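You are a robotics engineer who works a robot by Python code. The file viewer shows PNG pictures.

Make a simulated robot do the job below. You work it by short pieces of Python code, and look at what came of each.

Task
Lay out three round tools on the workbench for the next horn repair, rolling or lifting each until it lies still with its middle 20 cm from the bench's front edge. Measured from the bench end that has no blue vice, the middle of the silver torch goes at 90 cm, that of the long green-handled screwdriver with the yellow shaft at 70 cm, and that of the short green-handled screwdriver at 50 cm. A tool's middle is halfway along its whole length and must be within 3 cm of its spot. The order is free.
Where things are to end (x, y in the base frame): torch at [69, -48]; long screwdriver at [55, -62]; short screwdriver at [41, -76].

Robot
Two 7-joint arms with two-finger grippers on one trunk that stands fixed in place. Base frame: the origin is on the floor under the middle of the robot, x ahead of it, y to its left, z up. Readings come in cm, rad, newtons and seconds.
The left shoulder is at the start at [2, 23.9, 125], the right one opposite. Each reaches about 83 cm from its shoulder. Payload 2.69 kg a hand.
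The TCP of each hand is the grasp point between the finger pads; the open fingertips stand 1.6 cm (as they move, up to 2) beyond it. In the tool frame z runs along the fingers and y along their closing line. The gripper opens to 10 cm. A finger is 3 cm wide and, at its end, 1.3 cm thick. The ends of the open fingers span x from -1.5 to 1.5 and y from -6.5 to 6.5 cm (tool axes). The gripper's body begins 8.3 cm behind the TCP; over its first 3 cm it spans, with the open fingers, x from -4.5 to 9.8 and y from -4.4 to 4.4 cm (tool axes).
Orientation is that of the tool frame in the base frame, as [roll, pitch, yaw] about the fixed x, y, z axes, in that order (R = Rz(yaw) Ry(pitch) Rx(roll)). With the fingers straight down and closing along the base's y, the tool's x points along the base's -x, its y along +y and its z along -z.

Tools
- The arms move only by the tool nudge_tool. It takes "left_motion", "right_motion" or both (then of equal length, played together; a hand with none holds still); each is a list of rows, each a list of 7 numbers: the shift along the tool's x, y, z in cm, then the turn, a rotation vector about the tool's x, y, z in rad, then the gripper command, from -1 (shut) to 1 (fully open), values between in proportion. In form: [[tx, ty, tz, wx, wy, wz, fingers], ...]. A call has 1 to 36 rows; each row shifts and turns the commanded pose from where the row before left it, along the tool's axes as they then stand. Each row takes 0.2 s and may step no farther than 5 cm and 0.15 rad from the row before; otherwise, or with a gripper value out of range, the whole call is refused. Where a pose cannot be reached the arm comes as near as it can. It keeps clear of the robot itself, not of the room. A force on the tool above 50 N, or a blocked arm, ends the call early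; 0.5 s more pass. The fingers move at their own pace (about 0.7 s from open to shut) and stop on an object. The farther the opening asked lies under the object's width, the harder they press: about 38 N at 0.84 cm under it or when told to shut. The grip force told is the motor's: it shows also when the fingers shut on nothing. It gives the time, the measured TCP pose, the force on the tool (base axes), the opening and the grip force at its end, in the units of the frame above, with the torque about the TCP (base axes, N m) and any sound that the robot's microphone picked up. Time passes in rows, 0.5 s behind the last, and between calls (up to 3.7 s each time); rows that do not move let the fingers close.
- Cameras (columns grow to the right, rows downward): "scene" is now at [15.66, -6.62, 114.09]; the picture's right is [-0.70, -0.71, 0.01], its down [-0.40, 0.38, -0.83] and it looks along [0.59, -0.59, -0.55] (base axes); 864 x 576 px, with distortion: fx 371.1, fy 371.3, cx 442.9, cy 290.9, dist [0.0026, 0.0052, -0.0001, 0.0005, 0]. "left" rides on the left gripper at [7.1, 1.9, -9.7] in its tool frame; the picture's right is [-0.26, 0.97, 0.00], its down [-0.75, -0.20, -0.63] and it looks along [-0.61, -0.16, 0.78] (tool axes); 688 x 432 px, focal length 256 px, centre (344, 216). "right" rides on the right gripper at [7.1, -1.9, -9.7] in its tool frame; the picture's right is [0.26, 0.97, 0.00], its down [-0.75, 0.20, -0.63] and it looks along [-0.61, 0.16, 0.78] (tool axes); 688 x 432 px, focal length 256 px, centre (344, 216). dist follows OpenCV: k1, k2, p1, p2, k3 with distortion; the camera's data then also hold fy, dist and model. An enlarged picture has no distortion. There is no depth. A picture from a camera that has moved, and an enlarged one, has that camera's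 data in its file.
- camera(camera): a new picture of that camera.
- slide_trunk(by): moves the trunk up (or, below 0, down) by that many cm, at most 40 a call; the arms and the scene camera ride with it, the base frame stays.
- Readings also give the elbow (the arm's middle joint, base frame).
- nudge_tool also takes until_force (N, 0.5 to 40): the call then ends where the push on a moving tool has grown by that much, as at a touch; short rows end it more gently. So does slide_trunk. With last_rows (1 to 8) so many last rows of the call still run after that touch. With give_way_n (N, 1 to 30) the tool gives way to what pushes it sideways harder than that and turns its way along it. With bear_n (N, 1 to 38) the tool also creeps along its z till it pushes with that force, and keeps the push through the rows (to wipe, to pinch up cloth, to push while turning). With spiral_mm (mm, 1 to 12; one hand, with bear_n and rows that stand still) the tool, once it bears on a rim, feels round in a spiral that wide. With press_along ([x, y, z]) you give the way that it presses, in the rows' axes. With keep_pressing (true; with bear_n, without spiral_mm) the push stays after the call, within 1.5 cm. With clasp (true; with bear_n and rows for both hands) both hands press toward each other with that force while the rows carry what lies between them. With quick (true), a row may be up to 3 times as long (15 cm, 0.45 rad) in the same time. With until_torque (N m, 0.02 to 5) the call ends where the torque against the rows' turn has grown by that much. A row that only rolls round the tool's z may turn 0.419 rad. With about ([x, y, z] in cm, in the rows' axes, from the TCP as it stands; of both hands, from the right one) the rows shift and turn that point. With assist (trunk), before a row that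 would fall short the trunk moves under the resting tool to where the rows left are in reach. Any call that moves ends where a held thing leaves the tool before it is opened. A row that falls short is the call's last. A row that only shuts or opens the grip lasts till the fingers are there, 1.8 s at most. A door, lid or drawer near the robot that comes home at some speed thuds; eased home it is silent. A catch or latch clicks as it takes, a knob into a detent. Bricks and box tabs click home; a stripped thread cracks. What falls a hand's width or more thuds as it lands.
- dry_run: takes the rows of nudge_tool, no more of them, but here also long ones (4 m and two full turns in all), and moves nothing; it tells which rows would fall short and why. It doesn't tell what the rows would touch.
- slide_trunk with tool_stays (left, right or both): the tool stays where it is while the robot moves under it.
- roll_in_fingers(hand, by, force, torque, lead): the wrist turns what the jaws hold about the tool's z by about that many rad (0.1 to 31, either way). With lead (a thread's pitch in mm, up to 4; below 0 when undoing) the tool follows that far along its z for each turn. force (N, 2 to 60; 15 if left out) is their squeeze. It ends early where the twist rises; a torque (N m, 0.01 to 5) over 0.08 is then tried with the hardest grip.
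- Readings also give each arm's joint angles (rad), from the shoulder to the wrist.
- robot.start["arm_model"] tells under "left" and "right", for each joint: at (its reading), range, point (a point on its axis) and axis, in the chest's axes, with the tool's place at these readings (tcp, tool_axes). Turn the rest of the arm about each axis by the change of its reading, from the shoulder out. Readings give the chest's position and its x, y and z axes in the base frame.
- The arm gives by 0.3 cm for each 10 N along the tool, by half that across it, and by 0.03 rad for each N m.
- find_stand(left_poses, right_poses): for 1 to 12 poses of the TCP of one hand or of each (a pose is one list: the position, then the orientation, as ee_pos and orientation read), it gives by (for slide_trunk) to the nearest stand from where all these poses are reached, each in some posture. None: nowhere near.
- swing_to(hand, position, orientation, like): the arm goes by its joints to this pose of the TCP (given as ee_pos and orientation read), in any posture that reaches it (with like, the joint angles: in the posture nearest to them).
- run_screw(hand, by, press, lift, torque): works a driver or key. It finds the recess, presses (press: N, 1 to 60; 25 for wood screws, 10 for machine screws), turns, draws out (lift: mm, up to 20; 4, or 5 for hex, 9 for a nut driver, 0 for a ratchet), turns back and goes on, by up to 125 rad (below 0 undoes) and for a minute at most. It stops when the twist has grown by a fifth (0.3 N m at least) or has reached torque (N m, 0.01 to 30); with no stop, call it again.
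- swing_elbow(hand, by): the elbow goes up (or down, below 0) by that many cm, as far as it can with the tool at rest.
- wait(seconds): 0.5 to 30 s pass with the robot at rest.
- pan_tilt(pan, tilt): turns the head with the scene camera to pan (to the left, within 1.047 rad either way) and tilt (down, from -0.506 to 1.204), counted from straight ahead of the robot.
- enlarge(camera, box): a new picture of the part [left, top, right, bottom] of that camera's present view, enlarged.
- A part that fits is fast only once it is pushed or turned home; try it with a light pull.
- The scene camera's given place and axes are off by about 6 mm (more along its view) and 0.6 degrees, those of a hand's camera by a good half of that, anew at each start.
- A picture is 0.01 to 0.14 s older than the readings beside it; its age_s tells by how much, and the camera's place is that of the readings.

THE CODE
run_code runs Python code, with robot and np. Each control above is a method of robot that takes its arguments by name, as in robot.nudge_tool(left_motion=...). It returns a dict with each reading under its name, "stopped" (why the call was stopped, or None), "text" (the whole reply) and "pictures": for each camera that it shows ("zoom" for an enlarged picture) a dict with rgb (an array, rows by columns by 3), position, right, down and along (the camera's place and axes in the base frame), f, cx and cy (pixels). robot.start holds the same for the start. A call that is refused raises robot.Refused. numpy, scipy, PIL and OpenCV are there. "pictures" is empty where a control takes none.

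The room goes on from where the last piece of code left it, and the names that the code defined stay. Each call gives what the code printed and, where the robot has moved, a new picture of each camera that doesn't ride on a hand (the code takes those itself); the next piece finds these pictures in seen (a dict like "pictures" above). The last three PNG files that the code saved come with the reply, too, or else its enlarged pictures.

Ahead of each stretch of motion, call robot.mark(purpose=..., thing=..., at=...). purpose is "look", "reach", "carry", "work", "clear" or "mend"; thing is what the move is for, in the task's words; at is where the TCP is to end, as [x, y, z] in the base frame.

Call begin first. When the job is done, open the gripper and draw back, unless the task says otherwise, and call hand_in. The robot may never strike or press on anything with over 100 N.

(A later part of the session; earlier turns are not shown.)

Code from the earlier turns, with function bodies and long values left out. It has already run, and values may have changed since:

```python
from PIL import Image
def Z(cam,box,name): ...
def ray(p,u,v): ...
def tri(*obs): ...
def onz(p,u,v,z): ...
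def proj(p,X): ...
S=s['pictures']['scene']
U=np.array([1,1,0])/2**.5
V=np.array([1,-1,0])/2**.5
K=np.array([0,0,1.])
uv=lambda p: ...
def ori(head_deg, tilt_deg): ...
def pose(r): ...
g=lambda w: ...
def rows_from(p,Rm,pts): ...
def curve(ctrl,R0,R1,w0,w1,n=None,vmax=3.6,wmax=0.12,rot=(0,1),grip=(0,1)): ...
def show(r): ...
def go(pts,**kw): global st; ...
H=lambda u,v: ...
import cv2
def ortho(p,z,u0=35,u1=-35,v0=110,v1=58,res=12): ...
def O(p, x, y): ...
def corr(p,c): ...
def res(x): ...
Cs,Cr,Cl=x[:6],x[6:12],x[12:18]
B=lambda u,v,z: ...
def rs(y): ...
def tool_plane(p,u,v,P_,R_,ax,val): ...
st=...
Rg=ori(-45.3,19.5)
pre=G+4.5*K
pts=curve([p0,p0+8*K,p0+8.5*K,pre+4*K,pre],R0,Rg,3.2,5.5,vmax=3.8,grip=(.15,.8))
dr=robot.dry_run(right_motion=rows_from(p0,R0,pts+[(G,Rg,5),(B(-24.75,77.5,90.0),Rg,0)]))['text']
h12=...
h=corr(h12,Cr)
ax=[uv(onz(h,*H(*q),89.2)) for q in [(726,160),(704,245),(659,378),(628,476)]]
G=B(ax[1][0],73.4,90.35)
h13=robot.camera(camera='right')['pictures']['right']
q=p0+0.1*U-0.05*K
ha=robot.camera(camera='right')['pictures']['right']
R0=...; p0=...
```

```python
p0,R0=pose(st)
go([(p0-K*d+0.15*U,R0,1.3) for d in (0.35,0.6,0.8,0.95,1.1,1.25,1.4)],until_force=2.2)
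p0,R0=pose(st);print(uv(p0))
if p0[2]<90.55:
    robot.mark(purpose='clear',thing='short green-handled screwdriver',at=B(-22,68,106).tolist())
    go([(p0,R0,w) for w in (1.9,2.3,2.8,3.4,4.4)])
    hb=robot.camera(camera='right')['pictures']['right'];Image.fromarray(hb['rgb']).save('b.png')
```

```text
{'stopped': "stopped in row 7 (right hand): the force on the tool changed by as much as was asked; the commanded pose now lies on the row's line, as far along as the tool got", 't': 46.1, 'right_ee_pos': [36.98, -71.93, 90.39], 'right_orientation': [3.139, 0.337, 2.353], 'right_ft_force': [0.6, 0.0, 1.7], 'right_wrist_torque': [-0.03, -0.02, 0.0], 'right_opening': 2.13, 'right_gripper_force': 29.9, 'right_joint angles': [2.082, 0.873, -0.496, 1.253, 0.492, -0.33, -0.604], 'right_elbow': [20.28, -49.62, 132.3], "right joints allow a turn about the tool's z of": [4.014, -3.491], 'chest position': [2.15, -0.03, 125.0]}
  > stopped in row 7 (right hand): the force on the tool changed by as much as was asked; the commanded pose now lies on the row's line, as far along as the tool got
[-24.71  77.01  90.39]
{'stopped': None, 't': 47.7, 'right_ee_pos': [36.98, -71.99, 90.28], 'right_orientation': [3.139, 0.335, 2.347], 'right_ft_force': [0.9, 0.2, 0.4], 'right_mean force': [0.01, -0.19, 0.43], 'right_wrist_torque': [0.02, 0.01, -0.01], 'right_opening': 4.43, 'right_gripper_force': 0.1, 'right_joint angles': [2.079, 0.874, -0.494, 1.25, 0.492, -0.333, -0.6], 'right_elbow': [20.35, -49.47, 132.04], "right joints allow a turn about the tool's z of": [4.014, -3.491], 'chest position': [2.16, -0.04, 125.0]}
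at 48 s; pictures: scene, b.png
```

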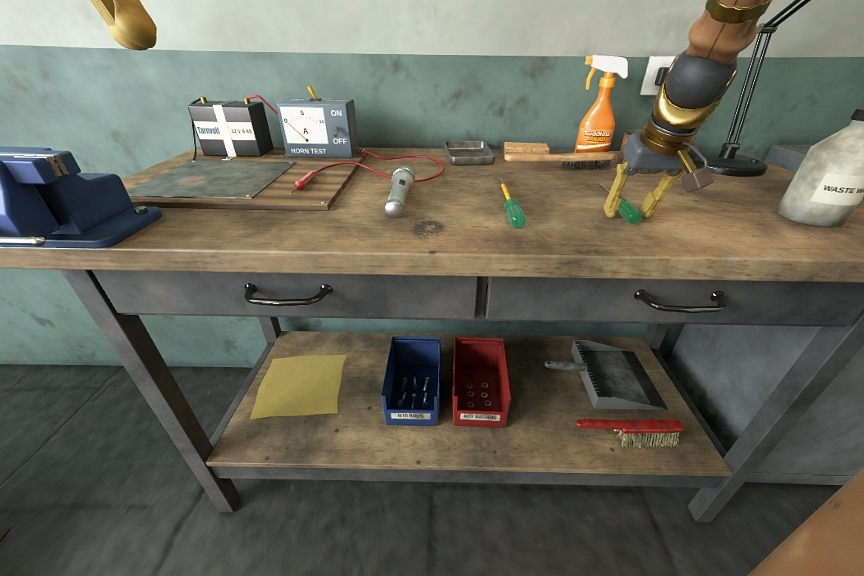

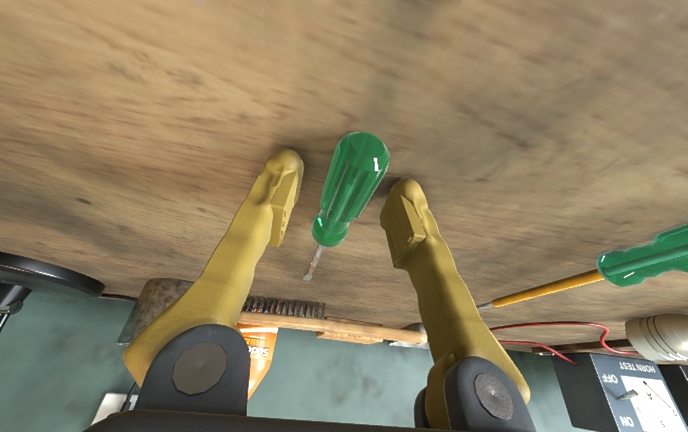

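```python
p0,R0=pose(st)
E=B(-22,68,106)
pts=curve([p0,p0+9*K,E],R0,ori(-45,5),4.4,10,rot=(.2,1),grip=(.1,.8))
dr=robot.dry_run(right_motion=rows_from(p0,R0,pts))['text'];print(dr)
if 'every row is in reach' in dr:
    go(pts)
    hf=robot.camera(camera='right')['pictures']['right'];Image.fromarray(hf['rgb']).resize((1376,864),Image.LANCZOS).save('a.png')
    zf2=Z('scene',[370,120,670,320],'b.png')
    lf=robot.camera(camera='left')['pictures']['left']
    ims=[ortho(corr(p,c),89.4,u0=30,u1=-40,v0=105,v1=58) for p,c in ((hf,Cr),(lf,Cl))]
    for im in ims:
        for t in ([69,-48,0],[55,-62,0],[41,-76,0]):
            a_=uv(np.array(t));cv2.circle(im,(int((30-a_[0])*12),int((105-a_[1])*12)),36,(255,0,255),1)
    Image.fromarray(np.hstack(ims)).save('c.png')
```

```text
every row is in reach
{'stopped': None, 't': 50.0, 'right_ee_pos': [32.45, -63.57, 106.01], 'right_orientation': [-3.138, 0.1, 2.362], 'right_ft_force': [-0.4, 0.3, -0.3], 'right_wrist_torque': [0.0, 0.0, 0.03], 'right_opening': 9.97, 'right_gripper_force': 0.0, 'right_joint angles': [2.513, 0.487, -0.892, 1.637, 0.4, -0.686, -0.475], 'right_elbow': [19.39, -40.96, 145.87], "right joints allow a turn about the tool's z of": [3.84, -3.316], 'chest position': [2.15, -0.03, 125.0]}
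at 50 s; pictures: scene, a.png, b.png, c.png
```

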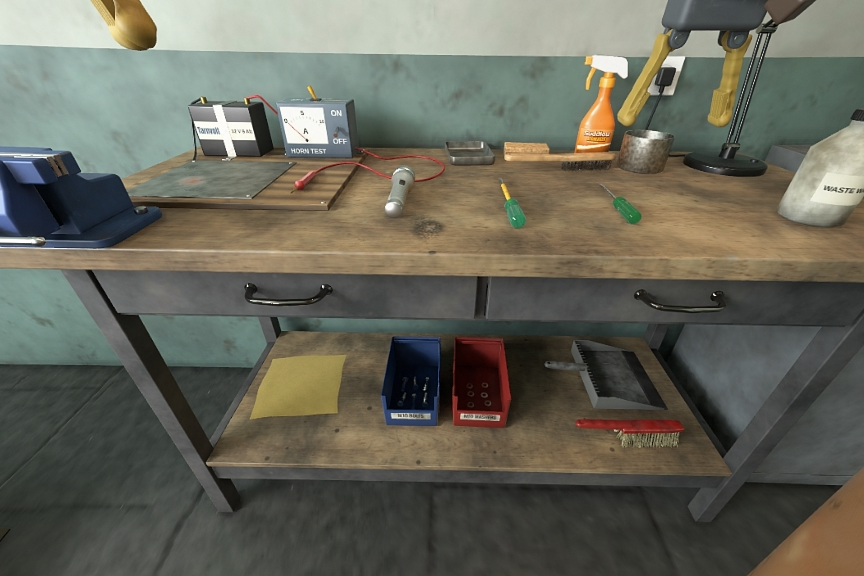

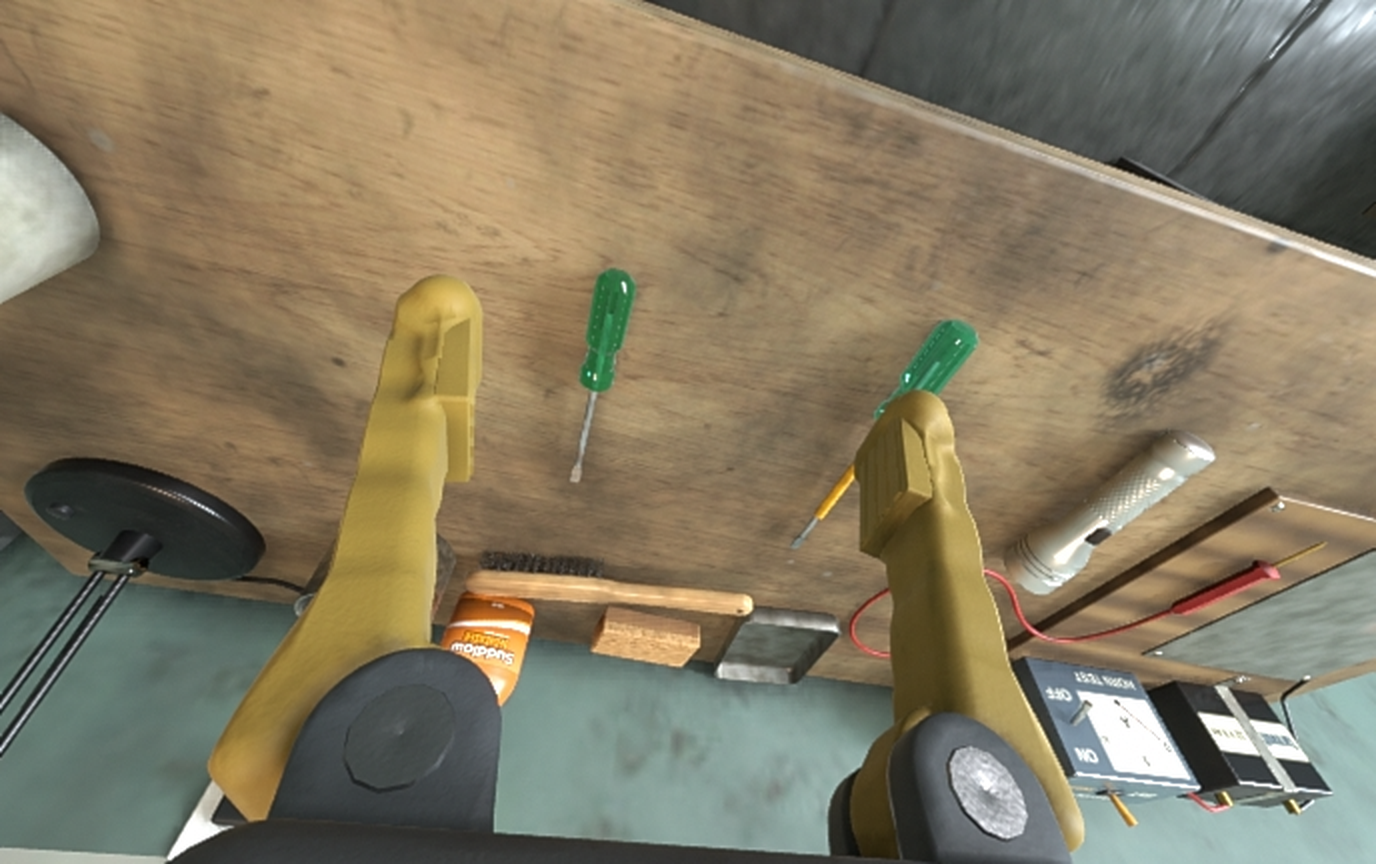

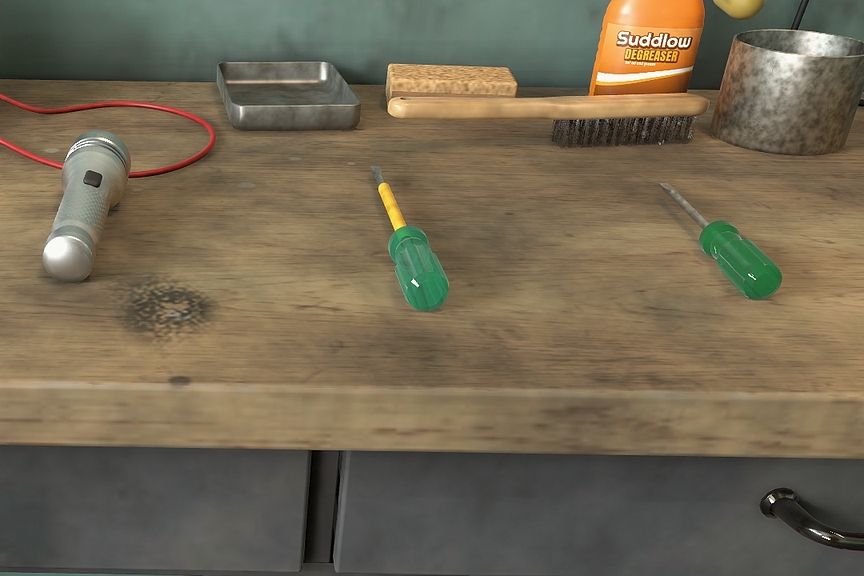

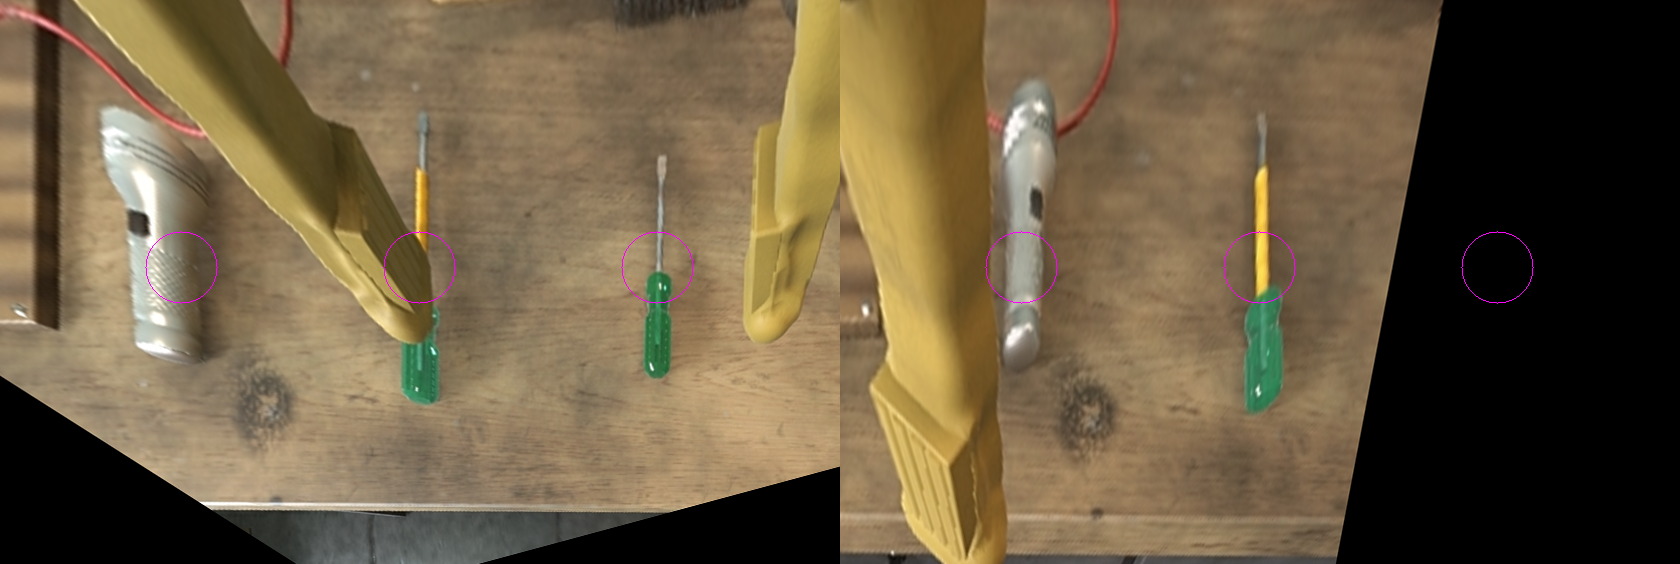

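```python
h=corr(hf,Cr);a=corr(zf2,Cs)
edge=np.mean([uv(onz(h,*H(*q),88.1))[1] for q in [(800,66),(1100,178),(1340,259)]]);print('edge v',edge)
def rep(n,e1,e2,t):
    m=(e1+e2)/2;print(n,'ends',e1,e2,'len',np.linalg.norm(e1-e2).round(1),'mid',m[:2],'err',np.linalg.norm(m[:2]-t).round(2),'from edge',(m@V-edge).round(1))
rep('short',tri((h,*H(575,481)),(a,663,183))[0],tri((h,*H(617,274)),(a,765,284))[0],[41,-76])
rep('long',tri((h,*H(794,547)),(a,375,166))[0],tri((h,*H(962,330)),(a,430,294))[0],[55,-62])
tl=tri((h,*H(1196,443)),(a,66,259))[0];sw=tri((h,*H(1098,536)),(a,92,178))[0]
print('switch',uv(sw),'tail',uv(tl))
hd=onz(a,97,163,90.4);d=(hd-tl)/np.linalg.norm(hd-tl)
rep('torch',tl,tl+16.4*d,[69,-48])
print('bench end u',uv(onz(corr(S,Cs),790,172,88.1)),uv(onz(h,*H(40,548),88.1)))
```

```text
edge v 63.03666666666667
short ends [ 47.19 -82.73  89.39] [ 34.68 -69.73  89.31] len 18.0 mid [ 40.935 -76.23 ] err 0.24 from edge 19.8
long ends [ 63.96 -71.27  89.22] [ 46.98 -54.35  89.51] len 24.0 mid [ 55.47 -62.81] err 0.94 from edge 20.6
switch [14.47 83.87 91.76] tail [15.22 75.07 89.83]
torch ends [ 63.84 -42.32  89.83] [ 75.211 -54.124  90.404] len 16.4 mid [ 69.525 -48.222] err 0.57 from edge 20.2
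bench end u [-76.16 106.64  88.1 ] [-76.14 119.81  88.1 ]
at 50 s; pictures: none, as the robot has not moved
```

Request:
hand_in()

```text
Handed in.
```

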